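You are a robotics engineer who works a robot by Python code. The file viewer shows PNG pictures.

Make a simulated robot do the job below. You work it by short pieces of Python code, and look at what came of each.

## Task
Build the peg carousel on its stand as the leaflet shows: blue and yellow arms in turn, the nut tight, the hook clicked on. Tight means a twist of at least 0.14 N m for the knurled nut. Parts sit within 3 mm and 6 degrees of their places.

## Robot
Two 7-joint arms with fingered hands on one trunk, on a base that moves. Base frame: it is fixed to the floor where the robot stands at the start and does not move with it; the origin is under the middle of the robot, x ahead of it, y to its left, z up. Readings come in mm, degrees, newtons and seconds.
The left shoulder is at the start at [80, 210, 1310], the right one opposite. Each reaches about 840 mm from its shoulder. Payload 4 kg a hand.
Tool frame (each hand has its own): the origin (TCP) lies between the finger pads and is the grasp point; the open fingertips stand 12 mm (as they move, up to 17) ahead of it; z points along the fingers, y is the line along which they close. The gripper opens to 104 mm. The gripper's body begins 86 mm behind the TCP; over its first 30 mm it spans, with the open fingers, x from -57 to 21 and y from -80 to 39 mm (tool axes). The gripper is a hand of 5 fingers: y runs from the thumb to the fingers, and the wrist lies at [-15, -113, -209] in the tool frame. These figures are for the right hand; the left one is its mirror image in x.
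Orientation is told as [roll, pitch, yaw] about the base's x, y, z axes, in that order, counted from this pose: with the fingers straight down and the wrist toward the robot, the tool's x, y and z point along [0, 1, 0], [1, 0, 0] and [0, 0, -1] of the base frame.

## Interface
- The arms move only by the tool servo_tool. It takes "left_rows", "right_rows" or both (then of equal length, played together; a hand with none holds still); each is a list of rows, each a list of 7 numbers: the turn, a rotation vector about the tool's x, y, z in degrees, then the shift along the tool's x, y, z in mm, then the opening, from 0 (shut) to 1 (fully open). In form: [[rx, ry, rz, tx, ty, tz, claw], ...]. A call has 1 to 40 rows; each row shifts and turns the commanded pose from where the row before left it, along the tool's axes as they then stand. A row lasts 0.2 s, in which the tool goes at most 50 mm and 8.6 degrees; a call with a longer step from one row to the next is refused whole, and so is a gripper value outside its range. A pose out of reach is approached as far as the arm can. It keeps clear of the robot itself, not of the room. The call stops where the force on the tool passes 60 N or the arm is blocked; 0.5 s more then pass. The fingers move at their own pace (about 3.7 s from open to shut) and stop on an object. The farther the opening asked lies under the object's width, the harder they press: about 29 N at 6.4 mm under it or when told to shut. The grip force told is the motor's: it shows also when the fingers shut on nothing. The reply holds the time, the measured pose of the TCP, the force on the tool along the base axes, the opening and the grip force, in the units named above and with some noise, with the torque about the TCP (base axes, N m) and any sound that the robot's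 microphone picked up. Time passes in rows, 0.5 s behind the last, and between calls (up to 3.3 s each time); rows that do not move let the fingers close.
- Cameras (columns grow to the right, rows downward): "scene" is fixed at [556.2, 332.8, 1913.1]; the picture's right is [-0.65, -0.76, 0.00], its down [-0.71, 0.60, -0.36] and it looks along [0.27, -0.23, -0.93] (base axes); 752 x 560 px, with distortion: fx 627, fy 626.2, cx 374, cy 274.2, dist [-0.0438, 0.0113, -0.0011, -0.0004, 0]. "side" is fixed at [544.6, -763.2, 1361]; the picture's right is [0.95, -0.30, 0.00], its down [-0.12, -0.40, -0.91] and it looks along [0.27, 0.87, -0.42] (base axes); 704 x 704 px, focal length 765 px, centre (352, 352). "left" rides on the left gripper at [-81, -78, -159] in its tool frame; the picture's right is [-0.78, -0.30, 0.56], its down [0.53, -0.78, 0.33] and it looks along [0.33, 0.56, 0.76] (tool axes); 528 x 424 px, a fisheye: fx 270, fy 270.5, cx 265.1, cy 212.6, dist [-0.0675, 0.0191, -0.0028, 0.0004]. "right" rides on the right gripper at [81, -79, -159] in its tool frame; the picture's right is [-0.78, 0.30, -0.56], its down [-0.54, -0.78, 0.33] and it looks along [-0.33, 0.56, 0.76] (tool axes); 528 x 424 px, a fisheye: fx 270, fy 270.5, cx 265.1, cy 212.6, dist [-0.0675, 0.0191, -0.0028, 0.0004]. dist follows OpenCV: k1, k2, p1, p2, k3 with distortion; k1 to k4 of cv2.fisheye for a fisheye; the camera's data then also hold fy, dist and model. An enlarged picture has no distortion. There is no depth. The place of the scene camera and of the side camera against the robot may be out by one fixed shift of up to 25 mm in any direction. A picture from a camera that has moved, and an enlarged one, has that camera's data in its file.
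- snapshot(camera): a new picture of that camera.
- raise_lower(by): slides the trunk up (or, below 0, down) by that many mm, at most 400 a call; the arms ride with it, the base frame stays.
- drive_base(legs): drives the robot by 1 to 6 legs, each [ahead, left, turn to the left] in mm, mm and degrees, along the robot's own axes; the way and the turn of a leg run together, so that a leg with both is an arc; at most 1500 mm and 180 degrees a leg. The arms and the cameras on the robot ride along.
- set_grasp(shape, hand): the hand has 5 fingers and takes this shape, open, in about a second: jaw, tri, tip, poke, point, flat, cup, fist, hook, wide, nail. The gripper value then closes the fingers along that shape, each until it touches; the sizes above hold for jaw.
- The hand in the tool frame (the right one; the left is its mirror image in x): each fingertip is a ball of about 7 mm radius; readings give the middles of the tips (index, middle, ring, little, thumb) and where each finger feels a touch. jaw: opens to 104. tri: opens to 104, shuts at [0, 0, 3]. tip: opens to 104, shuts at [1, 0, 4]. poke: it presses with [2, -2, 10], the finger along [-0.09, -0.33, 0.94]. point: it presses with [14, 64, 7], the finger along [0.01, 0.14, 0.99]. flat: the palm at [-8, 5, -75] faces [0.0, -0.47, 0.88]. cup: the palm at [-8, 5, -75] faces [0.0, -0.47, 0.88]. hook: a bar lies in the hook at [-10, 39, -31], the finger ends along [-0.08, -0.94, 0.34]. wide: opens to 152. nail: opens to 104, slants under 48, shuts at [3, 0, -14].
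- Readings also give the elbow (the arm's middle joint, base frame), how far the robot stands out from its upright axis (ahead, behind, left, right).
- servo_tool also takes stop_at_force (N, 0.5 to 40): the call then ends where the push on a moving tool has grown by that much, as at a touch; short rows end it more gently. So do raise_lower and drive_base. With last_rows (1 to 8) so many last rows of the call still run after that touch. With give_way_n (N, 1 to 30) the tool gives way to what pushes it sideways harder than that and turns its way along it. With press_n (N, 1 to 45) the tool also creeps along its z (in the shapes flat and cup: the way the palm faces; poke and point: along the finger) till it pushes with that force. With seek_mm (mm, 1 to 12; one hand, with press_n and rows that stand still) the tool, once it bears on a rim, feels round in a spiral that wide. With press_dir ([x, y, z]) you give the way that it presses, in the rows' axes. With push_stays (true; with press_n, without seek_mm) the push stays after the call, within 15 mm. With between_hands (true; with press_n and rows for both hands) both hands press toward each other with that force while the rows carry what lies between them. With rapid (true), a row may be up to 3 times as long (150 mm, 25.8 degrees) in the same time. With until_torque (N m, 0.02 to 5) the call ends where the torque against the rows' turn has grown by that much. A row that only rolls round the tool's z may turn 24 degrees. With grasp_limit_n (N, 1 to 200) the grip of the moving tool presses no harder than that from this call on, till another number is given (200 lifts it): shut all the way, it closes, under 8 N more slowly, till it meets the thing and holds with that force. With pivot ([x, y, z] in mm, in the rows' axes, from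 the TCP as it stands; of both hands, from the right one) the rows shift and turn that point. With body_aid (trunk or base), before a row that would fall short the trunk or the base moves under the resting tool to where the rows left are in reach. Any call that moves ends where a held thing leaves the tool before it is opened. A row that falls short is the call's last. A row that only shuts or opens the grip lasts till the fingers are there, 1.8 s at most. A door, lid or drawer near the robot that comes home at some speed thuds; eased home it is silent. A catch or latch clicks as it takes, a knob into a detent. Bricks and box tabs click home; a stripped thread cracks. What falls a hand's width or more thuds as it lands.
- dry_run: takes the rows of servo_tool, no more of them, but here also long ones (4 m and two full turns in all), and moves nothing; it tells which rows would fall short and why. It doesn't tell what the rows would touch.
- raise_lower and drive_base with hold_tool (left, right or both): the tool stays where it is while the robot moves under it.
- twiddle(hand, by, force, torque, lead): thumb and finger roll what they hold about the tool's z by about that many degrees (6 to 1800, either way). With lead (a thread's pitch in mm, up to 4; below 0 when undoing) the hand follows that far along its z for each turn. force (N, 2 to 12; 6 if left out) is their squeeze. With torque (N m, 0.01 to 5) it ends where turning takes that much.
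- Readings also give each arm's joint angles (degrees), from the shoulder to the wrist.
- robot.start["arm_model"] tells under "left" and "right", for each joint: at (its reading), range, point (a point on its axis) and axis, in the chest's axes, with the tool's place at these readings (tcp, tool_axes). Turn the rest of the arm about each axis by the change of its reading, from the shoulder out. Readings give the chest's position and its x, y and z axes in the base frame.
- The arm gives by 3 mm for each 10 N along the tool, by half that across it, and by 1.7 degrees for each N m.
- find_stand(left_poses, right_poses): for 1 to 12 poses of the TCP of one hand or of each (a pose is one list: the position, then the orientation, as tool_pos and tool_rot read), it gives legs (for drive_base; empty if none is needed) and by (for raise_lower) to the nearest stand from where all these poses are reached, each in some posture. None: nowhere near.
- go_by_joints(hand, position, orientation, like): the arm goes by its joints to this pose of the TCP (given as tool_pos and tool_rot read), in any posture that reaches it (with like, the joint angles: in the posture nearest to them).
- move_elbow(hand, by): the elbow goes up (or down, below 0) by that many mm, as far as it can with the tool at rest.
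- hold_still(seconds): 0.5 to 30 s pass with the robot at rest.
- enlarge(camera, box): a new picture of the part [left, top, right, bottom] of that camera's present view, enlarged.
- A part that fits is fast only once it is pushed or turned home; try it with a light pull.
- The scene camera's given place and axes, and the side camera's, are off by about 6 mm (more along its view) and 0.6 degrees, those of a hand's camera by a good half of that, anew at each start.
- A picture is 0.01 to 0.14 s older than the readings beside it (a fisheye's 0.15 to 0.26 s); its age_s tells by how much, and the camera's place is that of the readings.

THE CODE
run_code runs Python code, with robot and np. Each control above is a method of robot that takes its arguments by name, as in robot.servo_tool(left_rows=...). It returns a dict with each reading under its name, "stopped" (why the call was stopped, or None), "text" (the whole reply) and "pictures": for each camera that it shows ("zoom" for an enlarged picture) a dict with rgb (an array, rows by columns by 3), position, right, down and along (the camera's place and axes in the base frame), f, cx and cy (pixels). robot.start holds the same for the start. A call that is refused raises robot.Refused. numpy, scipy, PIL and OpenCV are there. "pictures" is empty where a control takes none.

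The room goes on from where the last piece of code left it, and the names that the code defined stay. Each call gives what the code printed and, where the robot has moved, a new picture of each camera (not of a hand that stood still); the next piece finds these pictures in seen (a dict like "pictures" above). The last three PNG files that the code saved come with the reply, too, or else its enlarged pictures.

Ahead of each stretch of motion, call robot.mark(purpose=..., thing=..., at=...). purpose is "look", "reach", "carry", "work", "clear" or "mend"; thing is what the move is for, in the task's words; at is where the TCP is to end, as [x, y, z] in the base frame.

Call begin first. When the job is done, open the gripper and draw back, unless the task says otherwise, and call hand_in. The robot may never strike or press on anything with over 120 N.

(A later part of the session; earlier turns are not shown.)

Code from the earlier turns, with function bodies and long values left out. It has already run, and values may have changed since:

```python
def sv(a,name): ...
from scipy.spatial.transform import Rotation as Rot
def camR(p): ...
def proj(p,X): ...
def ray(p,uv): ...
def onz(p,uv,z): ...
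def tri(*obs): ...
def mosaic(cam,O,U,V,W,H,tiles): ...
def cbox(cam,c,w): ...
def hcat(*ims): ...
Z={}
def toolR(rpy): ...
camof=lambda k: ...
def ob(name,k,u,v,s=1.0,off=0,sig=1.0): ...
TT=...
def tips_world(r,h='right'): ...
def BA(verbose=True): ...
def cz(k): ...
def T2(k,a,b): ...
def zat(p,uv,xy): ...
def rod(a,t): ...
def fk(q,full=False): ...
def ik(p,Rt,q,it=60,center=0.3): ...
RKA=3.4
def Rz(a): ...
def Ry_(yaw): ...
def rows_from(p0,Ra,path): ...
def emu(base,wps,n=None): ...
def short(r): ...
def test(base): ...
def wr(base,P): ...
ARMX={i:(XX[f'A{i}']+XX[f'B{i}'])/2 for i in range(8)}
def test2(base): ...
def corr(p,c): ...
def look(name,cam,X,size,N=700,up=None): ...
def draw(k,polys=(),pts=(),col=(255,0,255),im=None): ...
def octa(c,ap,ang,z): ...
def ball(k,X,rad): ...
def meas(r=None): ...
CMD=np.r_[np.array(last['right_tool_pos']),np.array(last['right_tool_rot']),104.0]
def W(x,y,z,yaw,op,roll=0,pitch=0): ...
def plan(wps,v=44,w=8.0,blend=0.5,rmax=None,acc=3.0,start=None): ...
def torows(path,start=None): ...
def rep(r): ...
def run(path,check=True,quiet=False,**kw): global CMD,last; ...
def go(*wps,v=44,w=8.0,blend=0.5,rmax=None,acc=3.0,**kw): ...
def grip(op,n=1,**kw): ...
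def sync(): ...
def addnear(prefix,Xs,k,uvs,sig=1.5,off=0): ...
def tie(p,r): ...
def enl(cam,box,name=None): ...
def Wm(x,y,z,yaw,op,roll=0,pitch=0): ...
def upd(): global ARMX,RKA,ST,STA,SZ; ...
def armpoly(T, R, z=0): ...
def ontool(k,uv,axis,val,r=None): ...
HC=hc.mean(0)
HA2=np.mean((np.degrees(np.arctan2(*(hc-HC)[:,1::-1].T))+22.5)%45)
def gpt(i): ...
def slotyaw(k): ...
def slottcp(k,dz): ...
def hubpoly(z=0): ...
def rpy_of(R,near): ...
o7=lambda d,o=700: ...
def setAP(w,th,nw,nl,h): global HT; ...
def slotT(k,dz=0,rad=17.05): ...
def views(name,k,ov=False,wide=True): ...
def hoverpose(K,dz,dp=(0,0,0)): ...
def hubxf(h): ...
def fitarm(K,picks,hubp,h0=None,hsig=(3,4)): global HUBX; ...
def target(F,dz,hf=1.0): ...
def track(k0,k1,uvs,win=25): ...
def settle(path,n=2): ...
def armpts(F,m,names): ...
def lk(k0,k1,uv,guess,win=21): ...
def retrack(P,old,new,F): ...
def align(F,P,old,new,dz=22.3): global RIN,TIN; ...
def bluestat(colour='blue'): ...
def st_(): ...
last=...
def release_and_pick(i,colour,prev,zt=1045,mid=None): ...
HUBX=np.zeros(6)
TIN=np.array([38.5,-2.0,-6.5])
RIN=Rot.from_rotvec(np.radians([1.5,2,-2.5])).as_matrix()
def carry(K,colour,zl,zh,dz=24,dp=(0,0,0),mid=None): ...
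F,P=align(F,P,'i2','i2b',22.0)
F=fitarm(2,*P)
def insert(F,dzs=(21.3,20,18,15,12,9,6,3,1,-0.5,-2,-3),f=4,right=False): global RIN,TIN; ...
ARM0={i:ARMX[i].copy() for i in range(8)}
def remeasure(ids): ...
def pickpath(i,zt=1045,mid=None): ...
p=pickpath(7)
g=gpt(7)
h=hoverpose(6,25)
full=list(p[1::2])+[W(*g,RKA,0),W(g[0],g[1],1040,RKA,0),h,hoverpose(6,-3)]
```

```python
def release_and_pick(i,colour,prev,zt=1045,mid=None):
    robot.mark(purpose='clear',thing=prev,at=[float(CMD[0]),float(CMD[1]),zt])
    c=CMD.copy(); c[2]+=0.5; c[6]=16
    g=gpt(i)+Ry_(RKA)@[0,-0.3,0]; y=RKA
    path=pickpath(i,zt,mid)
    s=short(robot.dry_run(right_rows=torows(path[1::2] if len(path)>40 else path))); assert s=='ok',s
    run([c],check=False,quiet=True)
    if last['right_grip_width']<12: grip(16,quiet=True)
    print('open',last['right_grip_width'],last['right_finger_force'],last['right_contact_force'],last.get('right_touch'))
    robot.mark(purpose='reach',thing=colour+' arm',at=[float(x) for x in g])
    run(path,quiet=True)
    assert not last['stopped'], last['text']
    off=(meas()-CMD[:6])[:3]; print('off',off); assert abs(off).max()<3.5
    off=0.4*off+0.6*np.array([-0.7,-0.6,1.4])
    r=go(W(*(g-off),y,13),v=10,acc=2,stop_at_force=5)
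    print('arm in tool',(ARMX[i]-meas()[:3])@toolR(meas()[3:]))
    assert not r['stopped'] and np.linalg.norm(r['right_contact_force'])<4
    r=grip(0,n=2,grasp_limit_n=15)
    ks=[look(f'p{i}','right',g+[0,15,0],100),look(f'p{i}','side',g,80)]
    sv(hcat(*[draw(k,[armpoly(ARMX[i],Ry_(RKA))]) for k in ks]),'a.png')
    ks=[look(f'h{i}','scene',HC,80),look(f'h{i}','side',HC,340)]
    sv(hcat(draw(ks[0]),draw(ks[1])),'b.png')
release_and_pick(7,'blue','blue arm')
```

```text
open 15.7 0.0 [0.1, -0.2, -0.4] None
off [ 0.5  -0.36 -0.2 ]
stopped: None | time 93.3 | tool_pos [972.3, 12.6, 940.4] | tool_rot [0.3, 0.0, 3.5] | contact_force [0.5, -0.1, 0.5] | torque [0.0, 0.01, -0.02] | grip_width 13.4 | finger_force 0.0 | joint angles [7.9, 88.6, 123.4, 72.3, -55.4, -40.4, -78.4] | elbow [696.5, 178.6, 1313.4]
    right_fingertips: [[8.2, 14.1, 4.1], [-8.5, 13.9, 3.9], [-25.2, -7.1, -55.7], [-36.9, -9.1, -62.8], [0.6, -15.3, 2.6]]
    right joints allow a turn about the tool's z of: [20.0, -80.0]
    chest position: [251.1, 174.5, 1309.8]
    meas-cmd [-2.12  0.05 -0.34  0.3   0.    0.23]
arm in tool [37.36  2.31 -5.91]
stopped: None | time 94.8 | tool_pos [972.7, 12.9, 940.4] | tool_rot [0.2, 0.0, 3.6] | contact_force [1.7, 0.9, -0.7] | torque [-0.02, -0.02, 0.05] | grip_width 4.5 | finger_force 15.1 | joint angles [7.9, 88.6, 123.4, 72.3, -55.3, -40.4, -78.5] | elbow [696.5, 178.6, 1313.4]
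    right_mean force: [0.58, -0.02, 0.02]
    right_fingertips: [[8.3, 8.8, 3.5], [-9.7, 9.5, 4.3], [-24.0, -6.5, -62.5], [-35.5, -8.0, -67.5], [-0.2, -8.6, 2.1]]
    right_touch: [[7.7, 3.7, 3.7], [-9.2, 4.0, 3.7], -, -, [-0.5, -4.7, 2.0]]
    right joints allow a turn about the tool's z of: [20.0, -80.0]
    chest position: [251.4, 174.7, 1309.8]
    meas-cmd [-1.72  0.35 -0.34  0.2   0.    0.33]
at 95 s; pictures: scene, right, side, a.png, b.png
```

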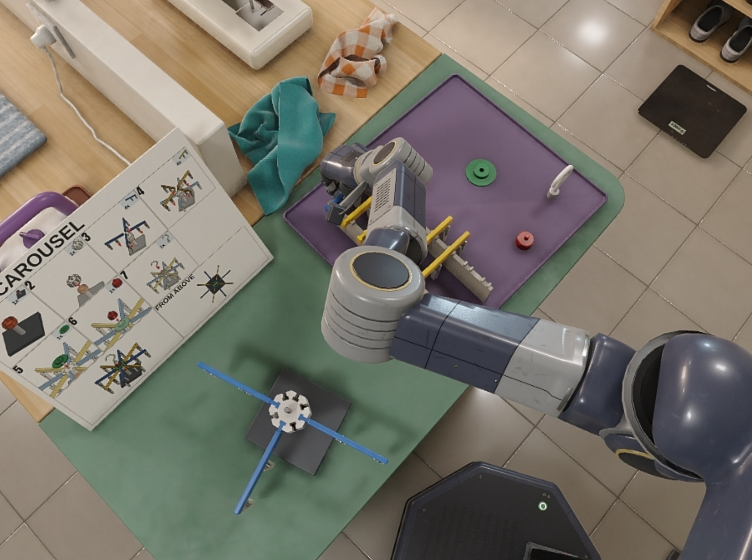

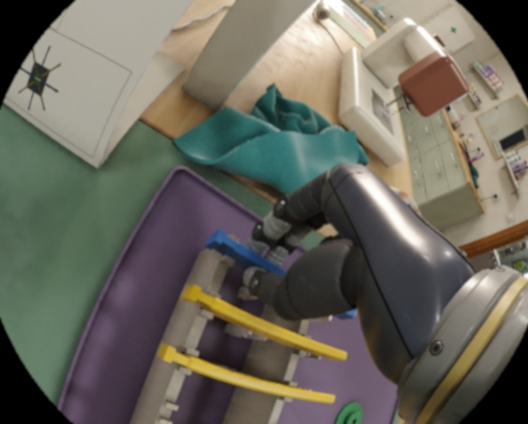

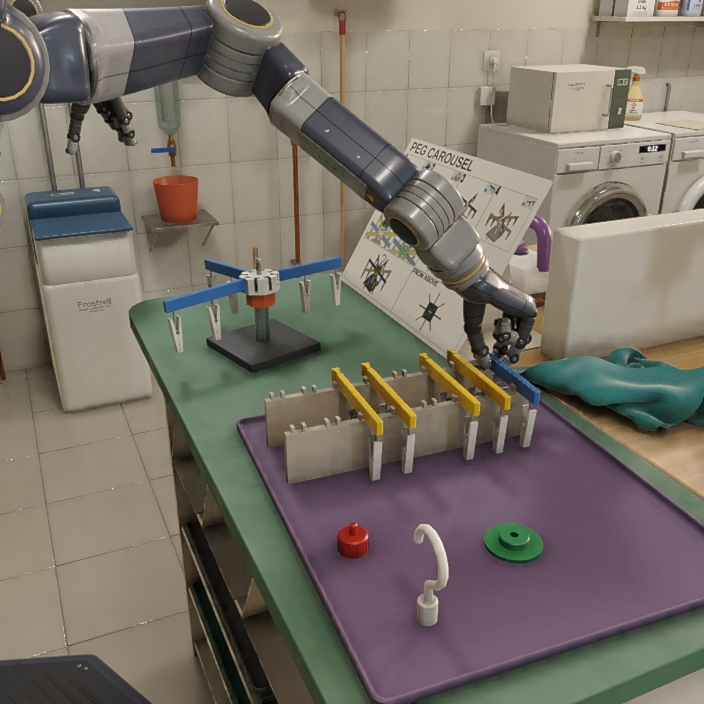

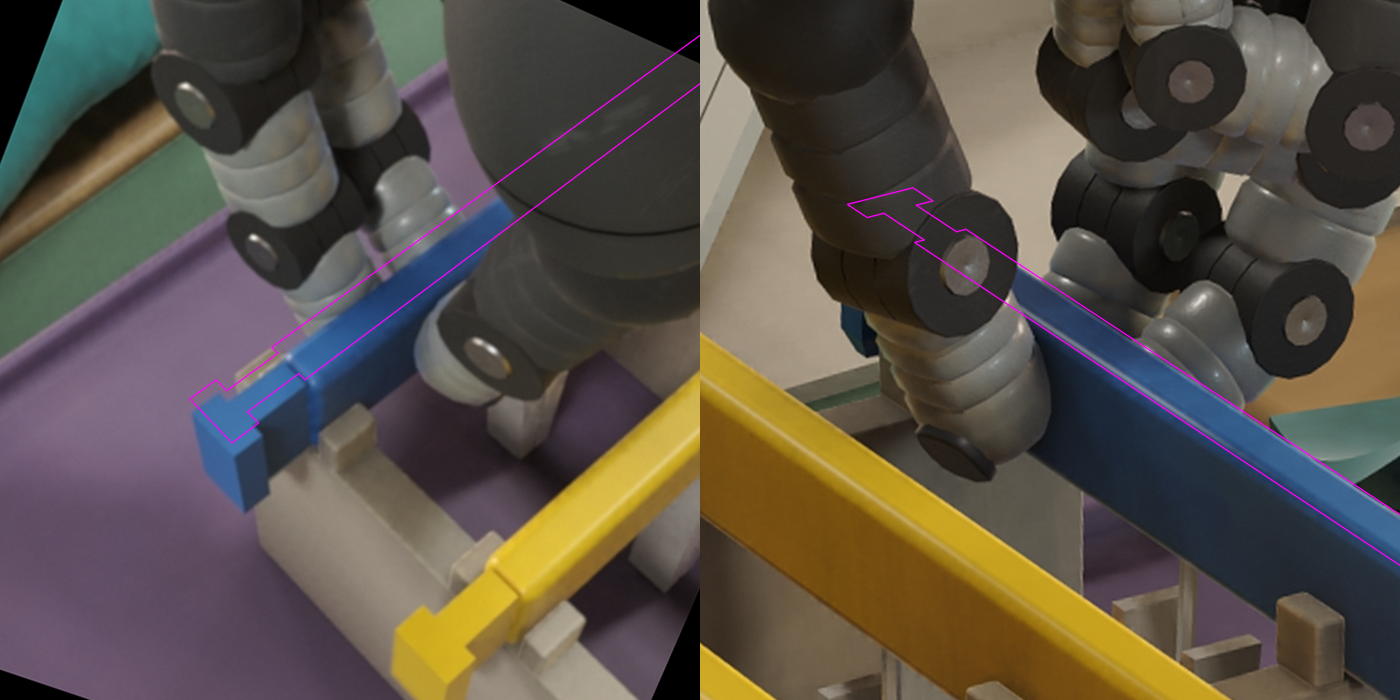

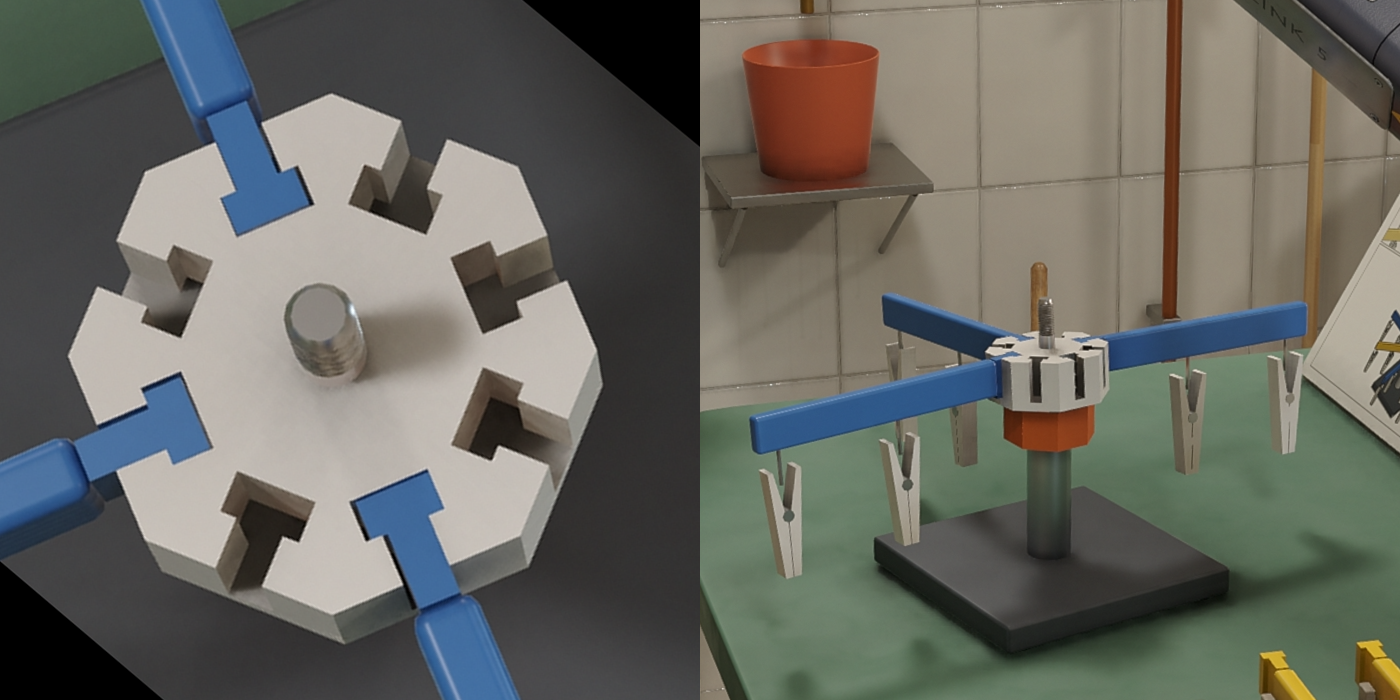

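```python
def lean(k,s=1.0):
    u=Rz(HA2+45*k); return np.r_[u@[2.25,0,1.0],u@[0,3.75,0]]*s
def hoverpose(K,dz,dp=None):
    F=dict(K=K,tin=TIN,Rin=RIN,m=np.r_[-0.5,-0.7,0.7,0,0,slotyaw(K)],cmd=np.r_[0,0,0,0,0,slotyaw(K),0],hub=HUBX)
    return target(F,dz)
HUBX=lean(2); TIN=np.array([40,1.8,-5.6]); RIN=Rot.from_rotvec(np.radians([2,1,0.6])).as_matrix()
K=6
r=carry(K,'blue',1045,1036,dz=24)
ks=views('i3',K)
```

```text
15
stopped: None | time 98.8 | tool_pos [755.0, 259.1, 1005.9] | tool_rot [-4.8, -2.0, 23.6] | contact_force [0.5, 0.8, 0.2] | torque [0.01, 0.0, 0.02] | grip_width 3.9 | finger_force 15.1 | joint angles [-60.4, 90.7, 114.0, 114.5, -42.7, -42.6, -70.4] | elbow [395.7, 336.1, 1323.6]
    right_fingertips: [[8.7, 8.9, 4.5], [-9.7, 9.5, 4.3], [-25.1, -4.5, -64.5], [-37.4, -4.9, -70.7], [-0.3, -9.0, 3.5]]
    right_touch: [[8.9, 4.6, 4.4], [-10.4, 3.0, 4.1], -, -, [0.3, -4.1, 2.9]]
    right joints allow a turn about the tool's z of: [10.0, -140.0]
    chest position: [249.1, 174.0, 1310.0]
    meas-cmd [ 0.19  0.46  0.4  -0.04 -0.05  0.12]
at 99 s; pictures: scene, right, side, a.png, b.png, c.png
```

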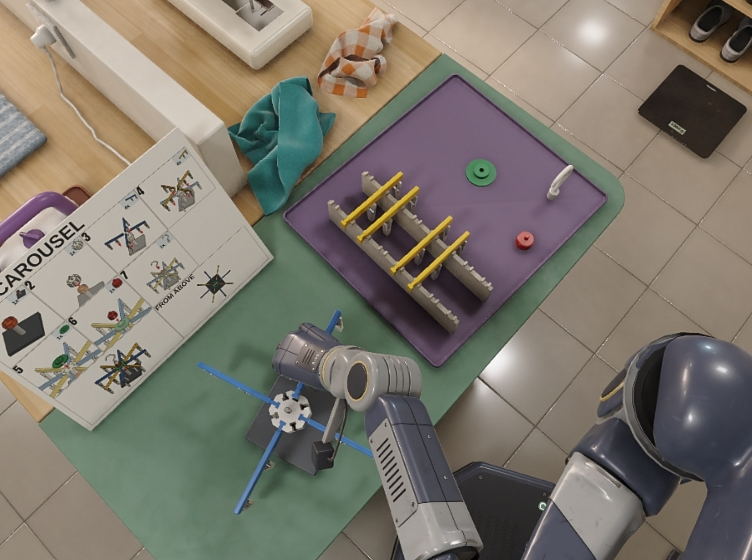

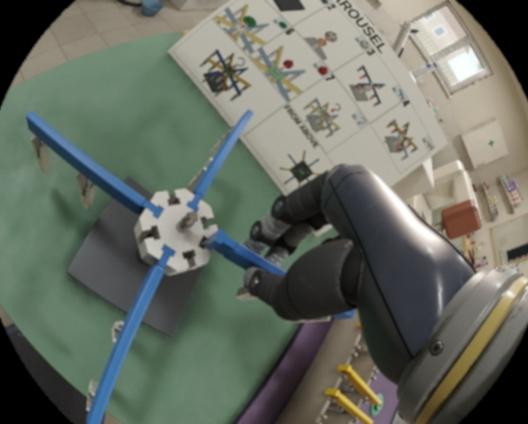

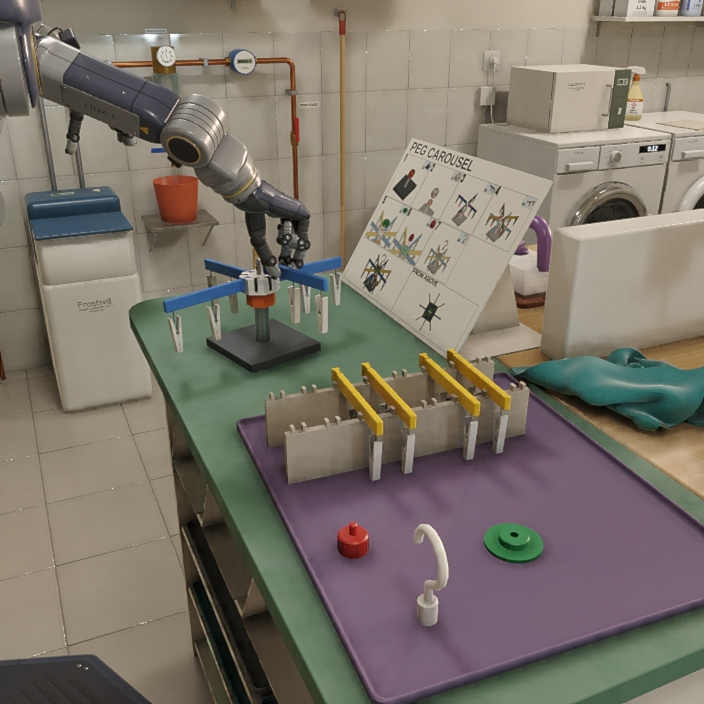

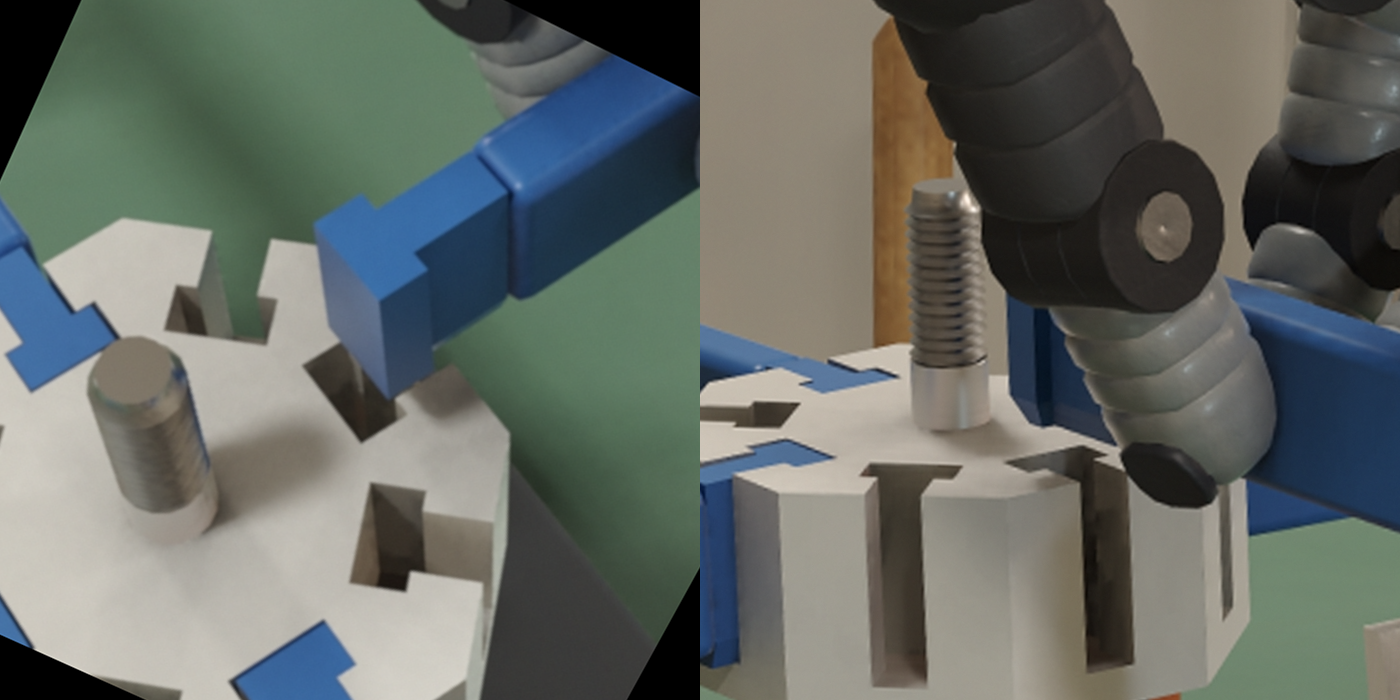

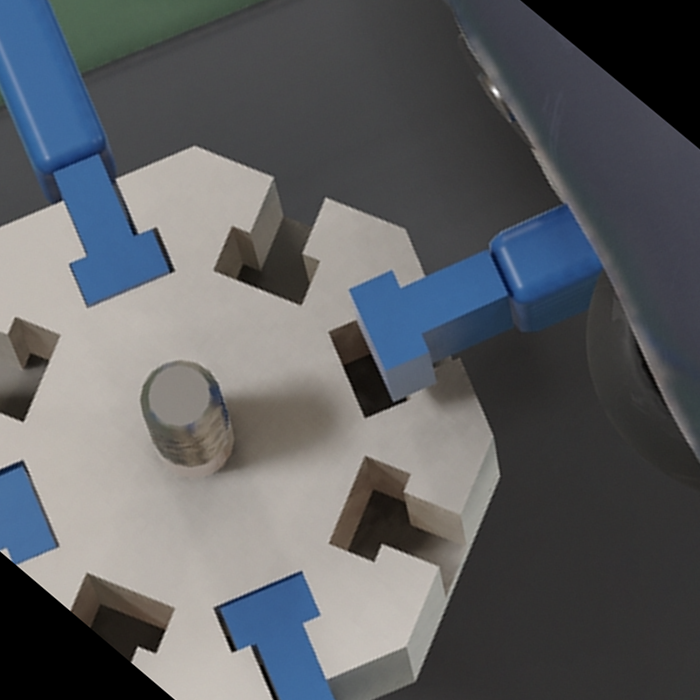

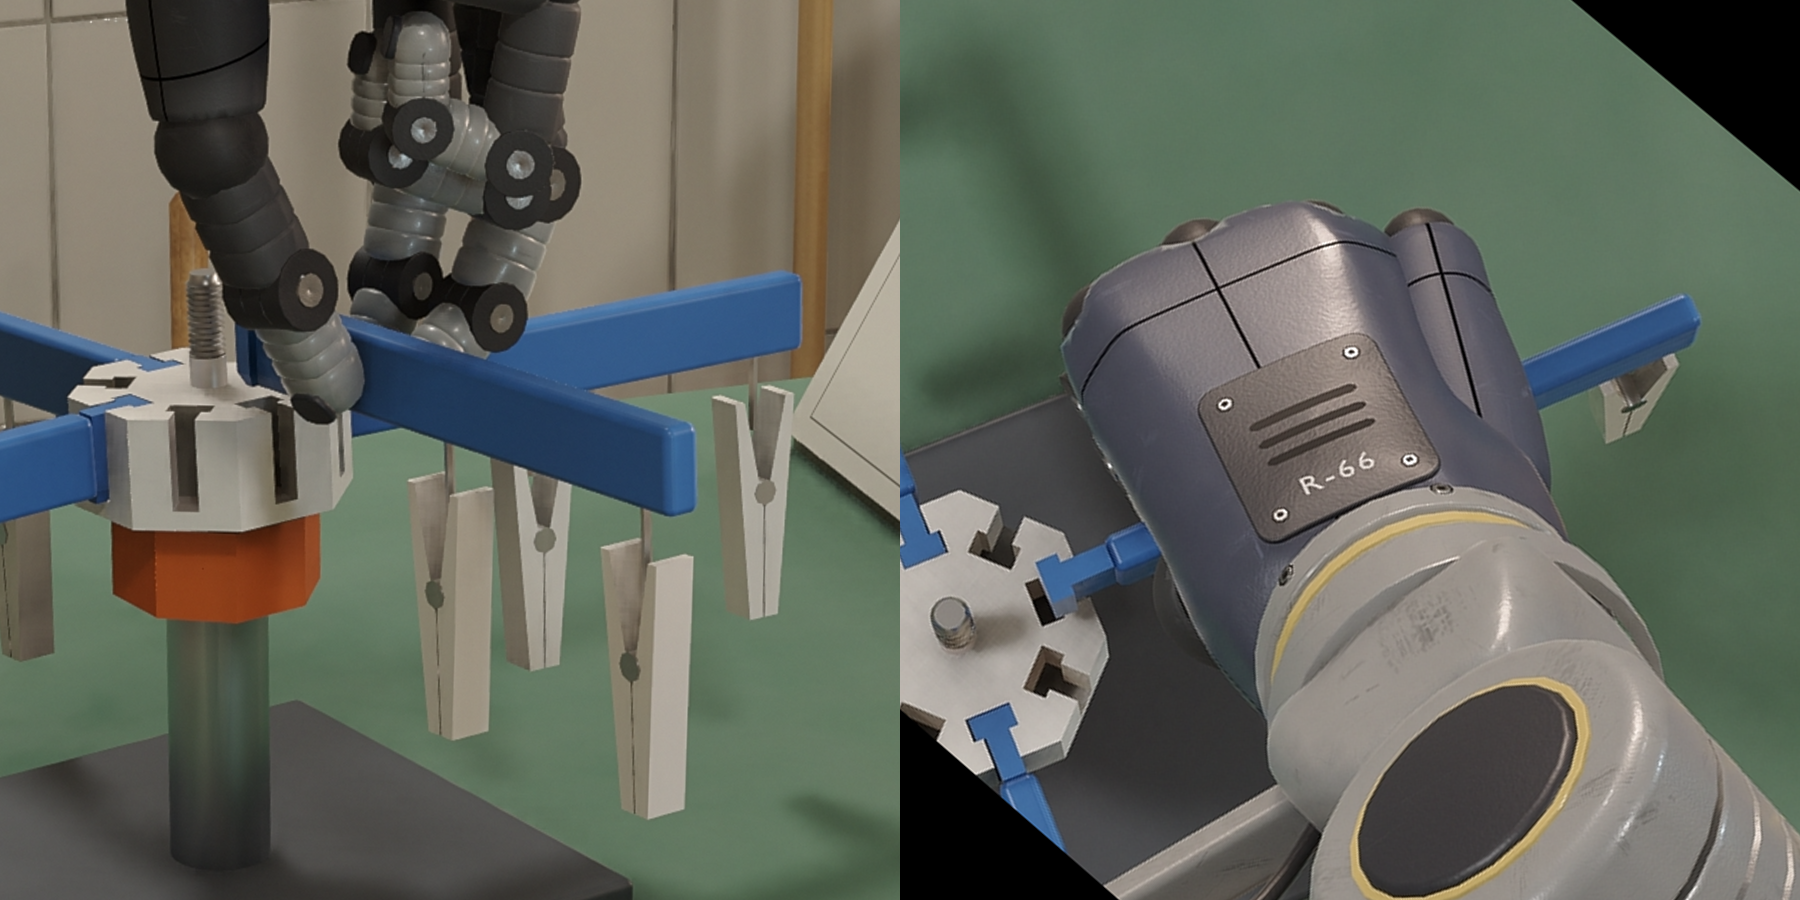

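```python
P=({'i3_r':{'F+':(314,227),'F-':(380,301),'B-':(427,270),'B+':(361,196),'Fb-':(390,399),'N-':(506,194),'N+':(472,154),'Bb-':(435,368)},
 'i3_sd':o7({'Fb-':(1011,392),'Bb-':(1038,401)}),
 'i3_sc':{'F+':(350,290),'F-':(384,373),'B-':(429,354),'B+':(394,270),'N-':(506,296),'N+':(488,251),'Fb-':(392,401),'Bb-':(435,383)},
 'i3w_sd':{'tip':(679,429),'tipb-':(667,515)},'i3w_sc':{'tip':(791,309)}},
 {'i3_r':[(123,218),(212,231),(271,239),(510,435),(482,584),(349,583),(371,483),(362,442),(302,367),(325,620),(231,682),(267,344),(164,329),(30,392),(133,370),(455,364)],
  'i3_sd':o7([(779,493),(922,496),(1007,499),(963,466),(870,463),(836,458),(939,185),(1005,463)]),
  'i3_sc':[(195,146),(274,178),(326,198),(405,229),(494,440),(408,649),(329,332),(366,417),(366,456),(330,542),(302,304),(214,270),(179,394),(174,608),(88,574)]})
F=fitarm(6,*P)
print(target(F,22)-CMD)
```

```text
i3_r {'F+': [2.4, -2.6], 'F-': [0.0, 0.2], 'B-': [1.6, -0.1], 'B+': [3.3, -1.8], 'Fb-': [-0.6, -2.4], 'N-': [-1.2, -1.5], 'N+': [-1.2, 0.2], 'Bb-': [-1.1, -0.7]}
  i3_sd {'Fb-': [-2.9, 3.8], 'Bb-': [-3.0, 4.2]}
  i3_sc {'F+': [-0.9, 1.7], 'F-': [1.5, -0.9], 'B-': [0.2, -1.4], 'B+': [-1.2, 2.3], 'N-': [-0.9, -0.2], 'N+': [-1.9, 3.0], 'Fb-': [0.1, 0.6], 'Bb-': [0.1, -0.5]}
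  i3w_sd {'tip': [-2.3, -3.4], 'tipb-': [-0.4, 1.4]}
  i3w_sc {'tip': [-2.2, 1.0]}
  hub i3_r [0.4 1.9 1.4 1.9 1.3 1.8 2.1 0.8 2.1 3.2 1.8 1.3 1.7 1.7 4.  4.6]
  hub i3_sd [1.3 1.5 1.1 0.7 1.  0.8 4.4 1.4]
  hub i3_sc [0.4 1.  2.  0.3 4.3 3.7 1.8 1.  1.7 1.7 1.  1.6 3.6 0.9 0.7]
in hand [36.74 -0.27 -6.25  1.83  0.78 -0.49] +- [0.19 0.19 0.32 0.33 0.19 0.17]
hub [-0.57  2.09  1.11 -2.99 -1.31  0.02] +- [0.15 0.2  0.23 0.23 0.22 0.14]
{'right': array([-0.33,  1.21,  0.16, -0.42, -0.94, -0.31]), 'scene': array([-0.  ,  0.01,  0.04,  0.03,  0.08, -0.07]), 'side': array([-0.49, -0.04, -0.03,  0.  , -0.02,  0.12])}
T in slot frame (inward, y, down) [ -2.13  -1.33 -24.43] bottom [-2.39 -1.27 -4.43] rot [-0.17 -0.76 -1.19]
[-0.27  2.07 -3.04  0.76  0.1  -1.22  0.  ]
at 99 s; pictures: none, as the robot has not moved
```

```python
def finish(F,P,old,new,right,extra=None):
    global TIN,RIN
    F0=F
    F,P=align(F,P,old,new,22.0)
    if extra: P[1].update(extra); F=fitarm(F['K'],*P)
    d=target(F,22)-CMD; n=sum(len(v) for v in P[0].values()); print('rest',d,n)
    if n>=8 and abs(d[:3]).max()<1.8 and abs(d[3:6]).max()<1.2:
        r=insert(F,right=right); views(new+'z',F['K'],wide=False)
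    else: print('NOT inserted')
    return F,P
F,P=finish(F,P,'i3','i3b',True)
```

```text
stopped: None | time 99.7 | tool_pos [755.3, 261.3, 1003.3] | tool_rot [-4.2, -1.9, 22.2] | contact_force [0.5, 0.2, -0.1] | torque [0.05, -0.01, 0.01] | grip_width 3.9 | finger_force 15.3 | joint angles [-60.7, 90.9, 114.8, 114.1, -42.8, -41.2, -68.8] | elbow [393.0, 336.1, 1321.2]
    right_mean force: [-0.04, -0.65, 0.05]
    right_fingertips: [[8.7, 8.9, 4.5], [-9.7, 9.5, 4.3], [-25.1, -4.5, -64.5], [-37.4, -4.9, -70.7], [-0.3, -9.0, 3.5]]
    right_touch: [[8.5, 4.3, 3.9], [-10.2, 3.4, 3.7], -, -, [-0.4, -4.6, 3.1]]
    right joints allow a turn about the tool's z of: [10.0, -140.0]
    chest position: [249.2, 174.0, 1310.0]
    meas-cmd [ 0.76  0.59  0.85 -0.2  -0.05 -0.06]
  i3b_r {'F-': [-0.9, 0.2], 'B-': [1.0, 0.2], 'B+': [1.9, -2.1], 'N-': [-1.1, -0.7], 'N+': [-1.6, 0.8]}
  i3b_sd {'Fb-': [0.1, -0.2], 'Bb-': [-0.0, 0.4]}
  i3b_sc {'F+': [0.1, 0.7], 'B-': [1.5, -1.4], 'B+': [-0.2, 1.3], 'N-': [0.3, -1.1], 'N+': [-0.5, 1.6]}
  i3bw_sd {'tip': [-2.0, -2.3], 'tipb-': [-0.1, 2.2]}
  i3bw_sc {'tip': [-1.6, 0.2]}
  hub i3b_r [1.6 1.3 2.  1.8 2.1 1.9 1.5 0.5 1.8 2.9 1.  1.3 2.4]
  hub i3b_sd [0.7 2.5 0.9 0.4 0.9 0.3 0.7]
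  hub i3b_sc [0.2 1.4 1.7 0.4 3.4 3.2 0.9 2.2 1.9 0.7 1.6 1.7 1.7]
in hand [37.03 -1.07 -6.47  1.16  1.01 -0.48] +- [0.2  0.19 0.24 0.53 0.21 0.16]
hub [-0.53  2.1   1.04 -2.99 -1.29 -0.11] +- [0.16 0.2  0.25 0.36 0.29 0.14]
{'right': array([-0.68,  1.71,  1.71,  0.1 , -0.35, -0.25]), 'scene': array([ 0.04, -0.01,  0.  , -0.01,  0.02, -0.01]), 'side': array([-0.52, -0.01, -0.03,  0.  ,  0.01,  0.03])}
T in slot frame (inward, y, down) [  0.19  -0.12 -22.59] bottom [ 0.21  0.12 -2.59] rot [-0.68  0.06  0.05]
rest [ 0.17 -0.17 -0.55 -0.07  0.68  0.02  0.  ] 15
stopped: None | time 102.3 | tool_pos [756.4, 258.0, 973.6] | tool_rot [-0.7, -1.3, 22.3] | contact_force [-0.4, 0.7, 2.9] | torque [0.09, 0.02, 0.0] | grip_width 2.9 | finger_force 14.9 | joint angles [-57.7, 85.1, 117.2, 112.3, -34.7, -46.3, -71.2] | elbow [406.6, 338.5, 1292.7]
    right_fingertips: [[8.7, 8.4, 3.9], [-9.7, 9.5, 4.3], [-25.1, -4.5, -64.5], [-37.4, -4.9, -70.7], [-0.3, -9.0, 3.5]]
    right_touch: [[9.4, 3.3, 3.9], [-9.2, 3.3, 3.4], -, -, [0.0, -4.0, 3.1]]
    right joints allow a turn about the tool's z of: [20.0, -140.0]
    chest position: [248.9, 173.9, 1310.0]
    meas-cmd [ 0.68  0.45  0.79  0.11 -0.19 -0.01]
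at 102 s; pictures: scene, right, side, c.png, a.png, b.png
```

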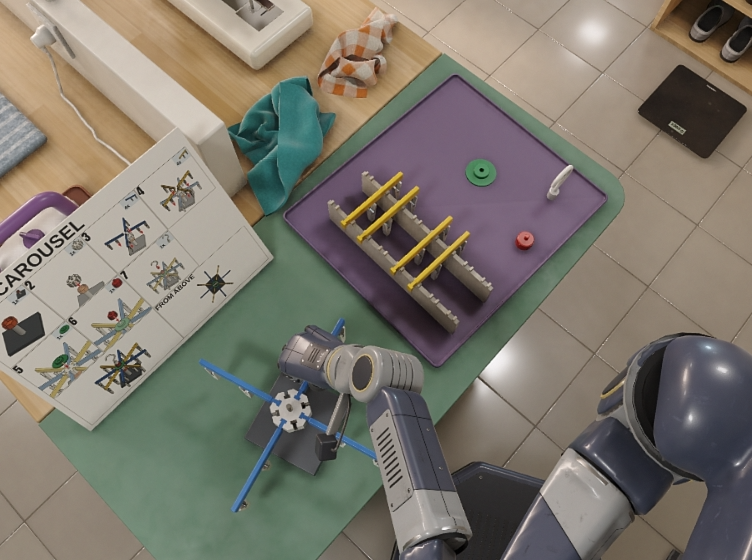

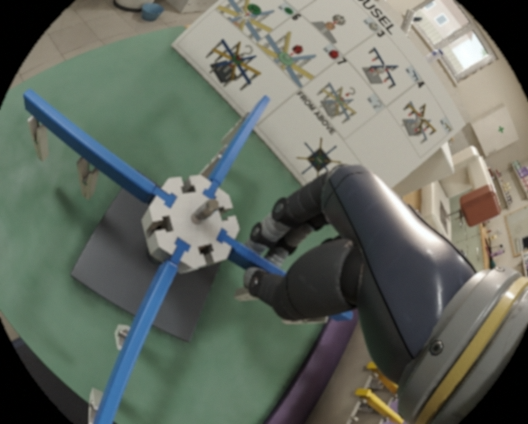

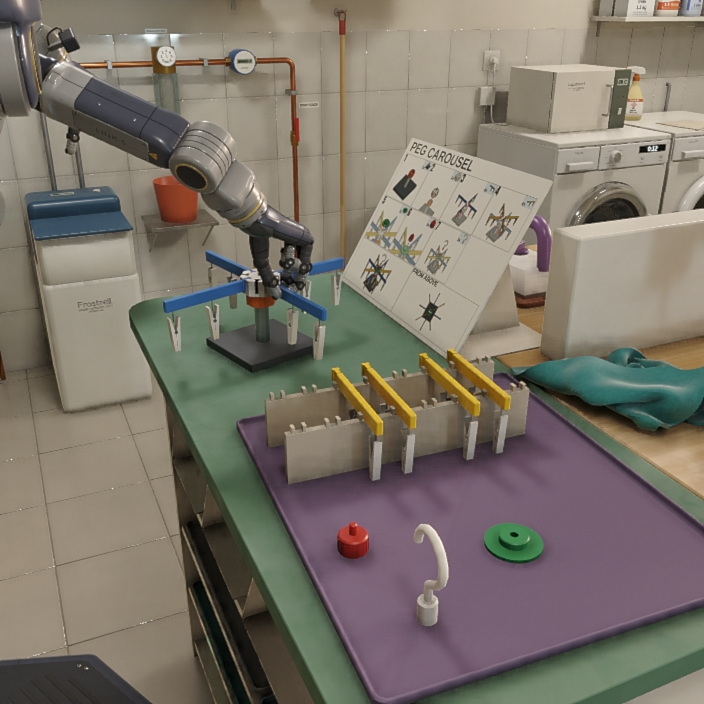

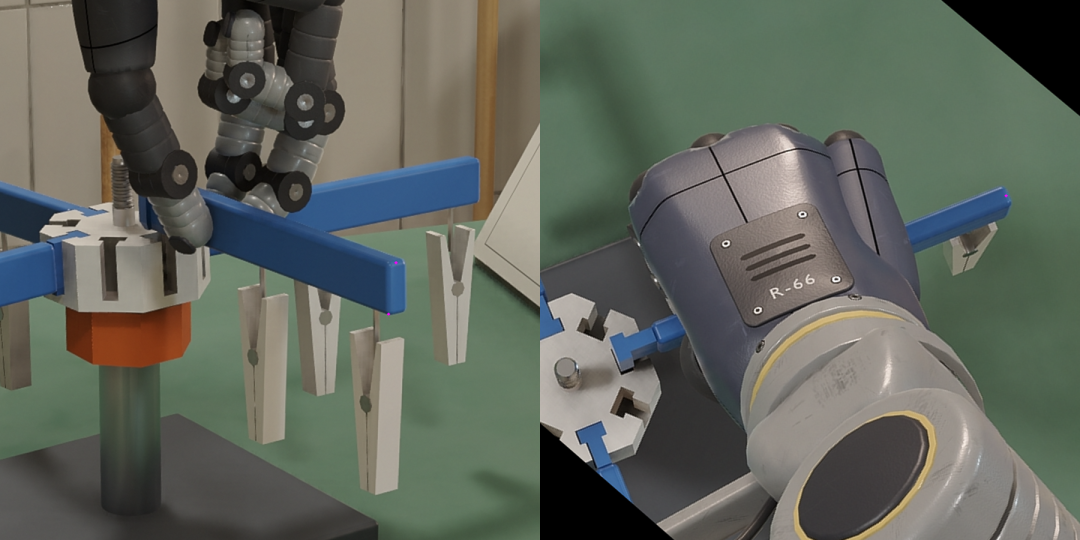

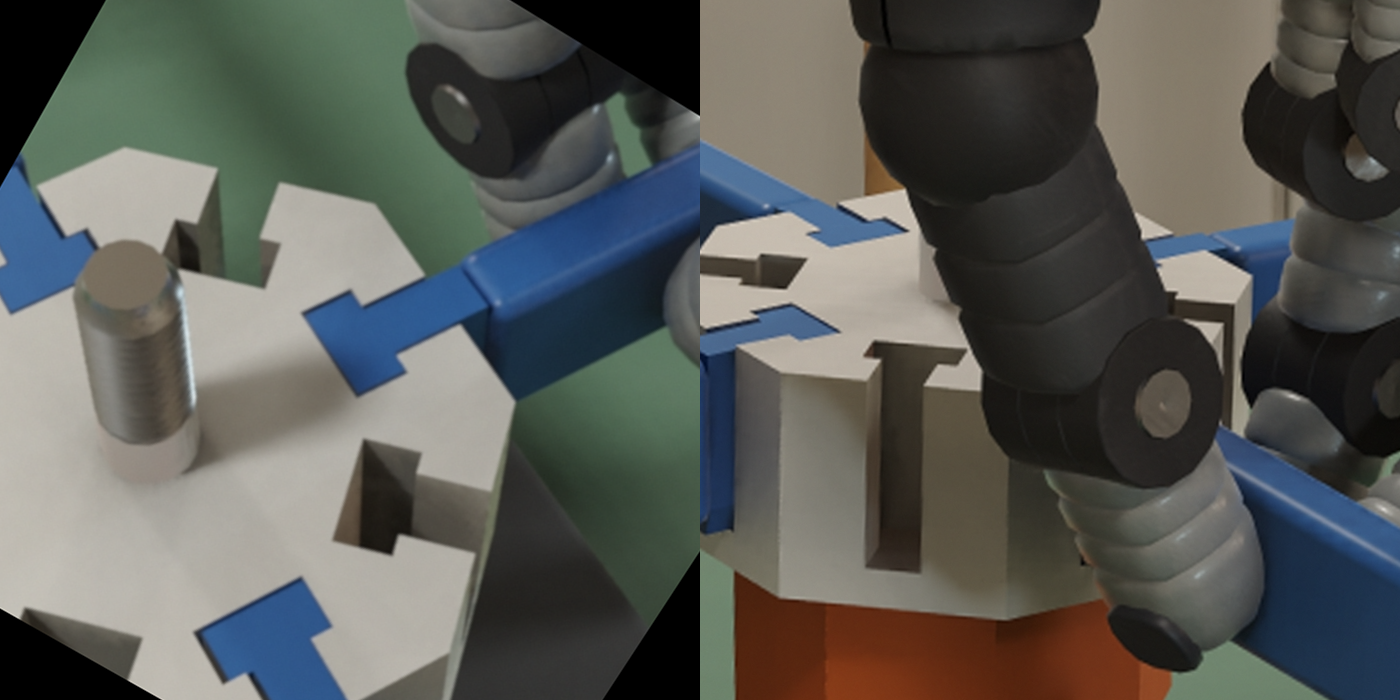

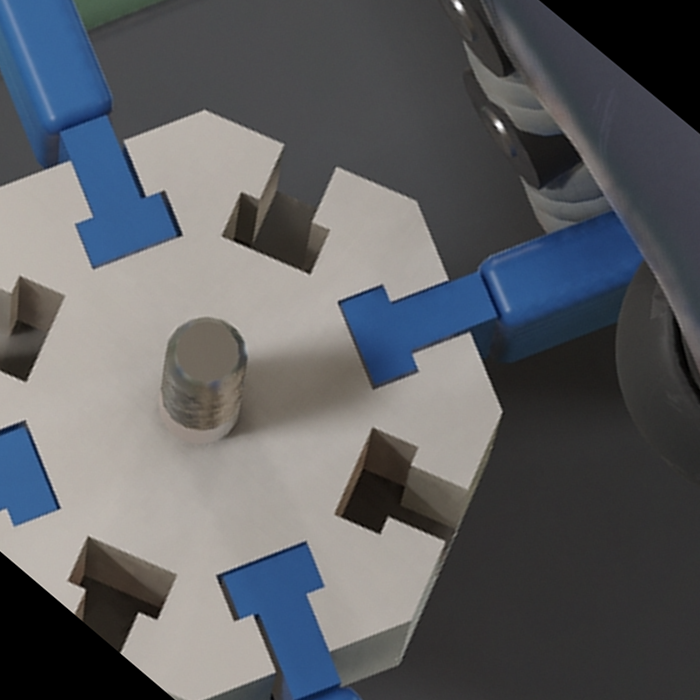

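```python
DG=48.0
remeasure([2,3,5,6])
HUBX=np.zeros(6); TIN=np.array([48.5,0.8,-6.0]); RIN=Rot.from_rotvec(np.radians([1.8,0.9,0])).as_matrix()
def carrypath(K,start,zl,zh,dz=24,mid=None):
    h=hoverpose(K,dz); c=start.copy(); c[2]=zl; a=h.copy(); a[2]=zh
    return plan([c]+(mid or [])+[a,h],rmax=0.8,start=start)
for i,K in [(2,3),(3,3),(6,1),(5,1),(2,1)]:
    p=pickpath(i); s=W(*gpt(i),RKA,0); q=carrypath(K,s,1070,1082)
    full=list(p[1::2])+[s]+list(q[1::2])+[hoverpose(K,-3)]
    print(i,K,len(full),short(robot.dry_run(right_rows=torows(full))))
sv(np.zeros((8,8,3)),'a.png')
```

```text
2 [-0.69 -0.22  0.  ]
3 [-0.67 -0.18 -0.  ]
5 [-0.69 -0.14 -0.  ]
6 [-0.68 -0.11 -0.  ]
2 3 19 ok
3 3 19 ok
6 1 21 ok
5 1 21 ok
2 1 21 ok
at 102 s; pictures: scene, side, a.png
```

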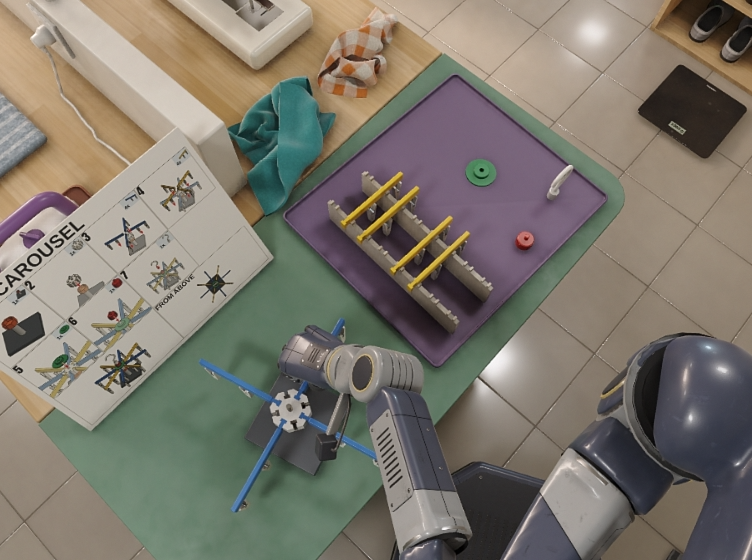

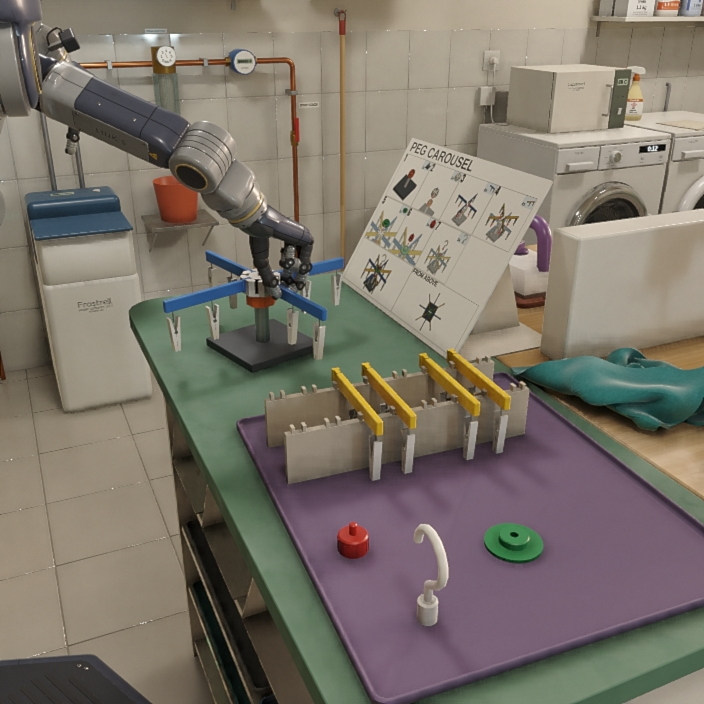

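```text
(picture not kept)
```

```python
release_and_pick(3,'yellow','blue arm',zt=1025)
```

```text
open 14.9 0.0 [0.4, -0.3, 0.3] None
off [-1.27 -2.32 -0.98]
stopped: None | time 108.6 | tool_pos [815.5, -6.8, 940.5] | tool_rot [-0.1, 0.1, 3.4] | contact_force [-0.6, 0.0, 0.0] | torque [-0.02, -0.01, -0.02] | grip_width 11.6 | finger_force 0.0 | joint angles [-9.5, 74.8, 115.8, 107.5, -27.0, -66.8, -90.6] | elbow [629.7, 249.4, 1239.6]
    right_fingertips: [[9.0, 14.7, 5.1], [-8.9, 13.0, 3.6], [-25.3, -6.7, -55.2], [-35.6, -8.1, -62.3], [0.6, -13.8, 3.3]]
    right joints allow a turn about the tool's z of: [60.0, -120.0]
    chest position: [250.8, 174.0, 1308.4]
    meas-cmd [-0.99 -0.79 -0.53 -0.1   0.1   0.13]
arm in tool [47.49  0.43 -6.06]
stopped: None | time 110.1 | tool_pos [815.3, -5.9, 940.1] | tool_rot [0.1, 0.1, 3.2] | contact_force [2.4, 0.5, -0.6] | torque [-0.03, 0.01, 0.0] | grip_width 1.0 | finger_force 14.5 | joint angles [-9.5, 74.8, 115.8, 107.5, -26.9, -66.8, -90.5] | elbow [629.7, 249.4, 1239.6]
    right_mean force: [1.55, 0.29, 0.09]
    right_fingertips: [[9.3, 8.0, 5.2], [-8.8, 7.6, 4.0], [-25.0, -7.2, -62.6], [-35.9, -8.0, -67.8], [-0.1, -9.8, 3.4]]
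    right_touch: [[10.4, 2.6, 4.7], [-8.9, 4.0, 4.6], -, -, [0.3, -4.1, 2.9]]
    right joints allow a turn about the tool's z of: [60.0, -120.0]
    chest position: [251.4, 174.1, 1308.4]
    meas-cmd [-1.19  0.11 -0.93  0.1   0.1  -0.07]
at 110 s; pictures: scene, right, side, a.png, b.png
```

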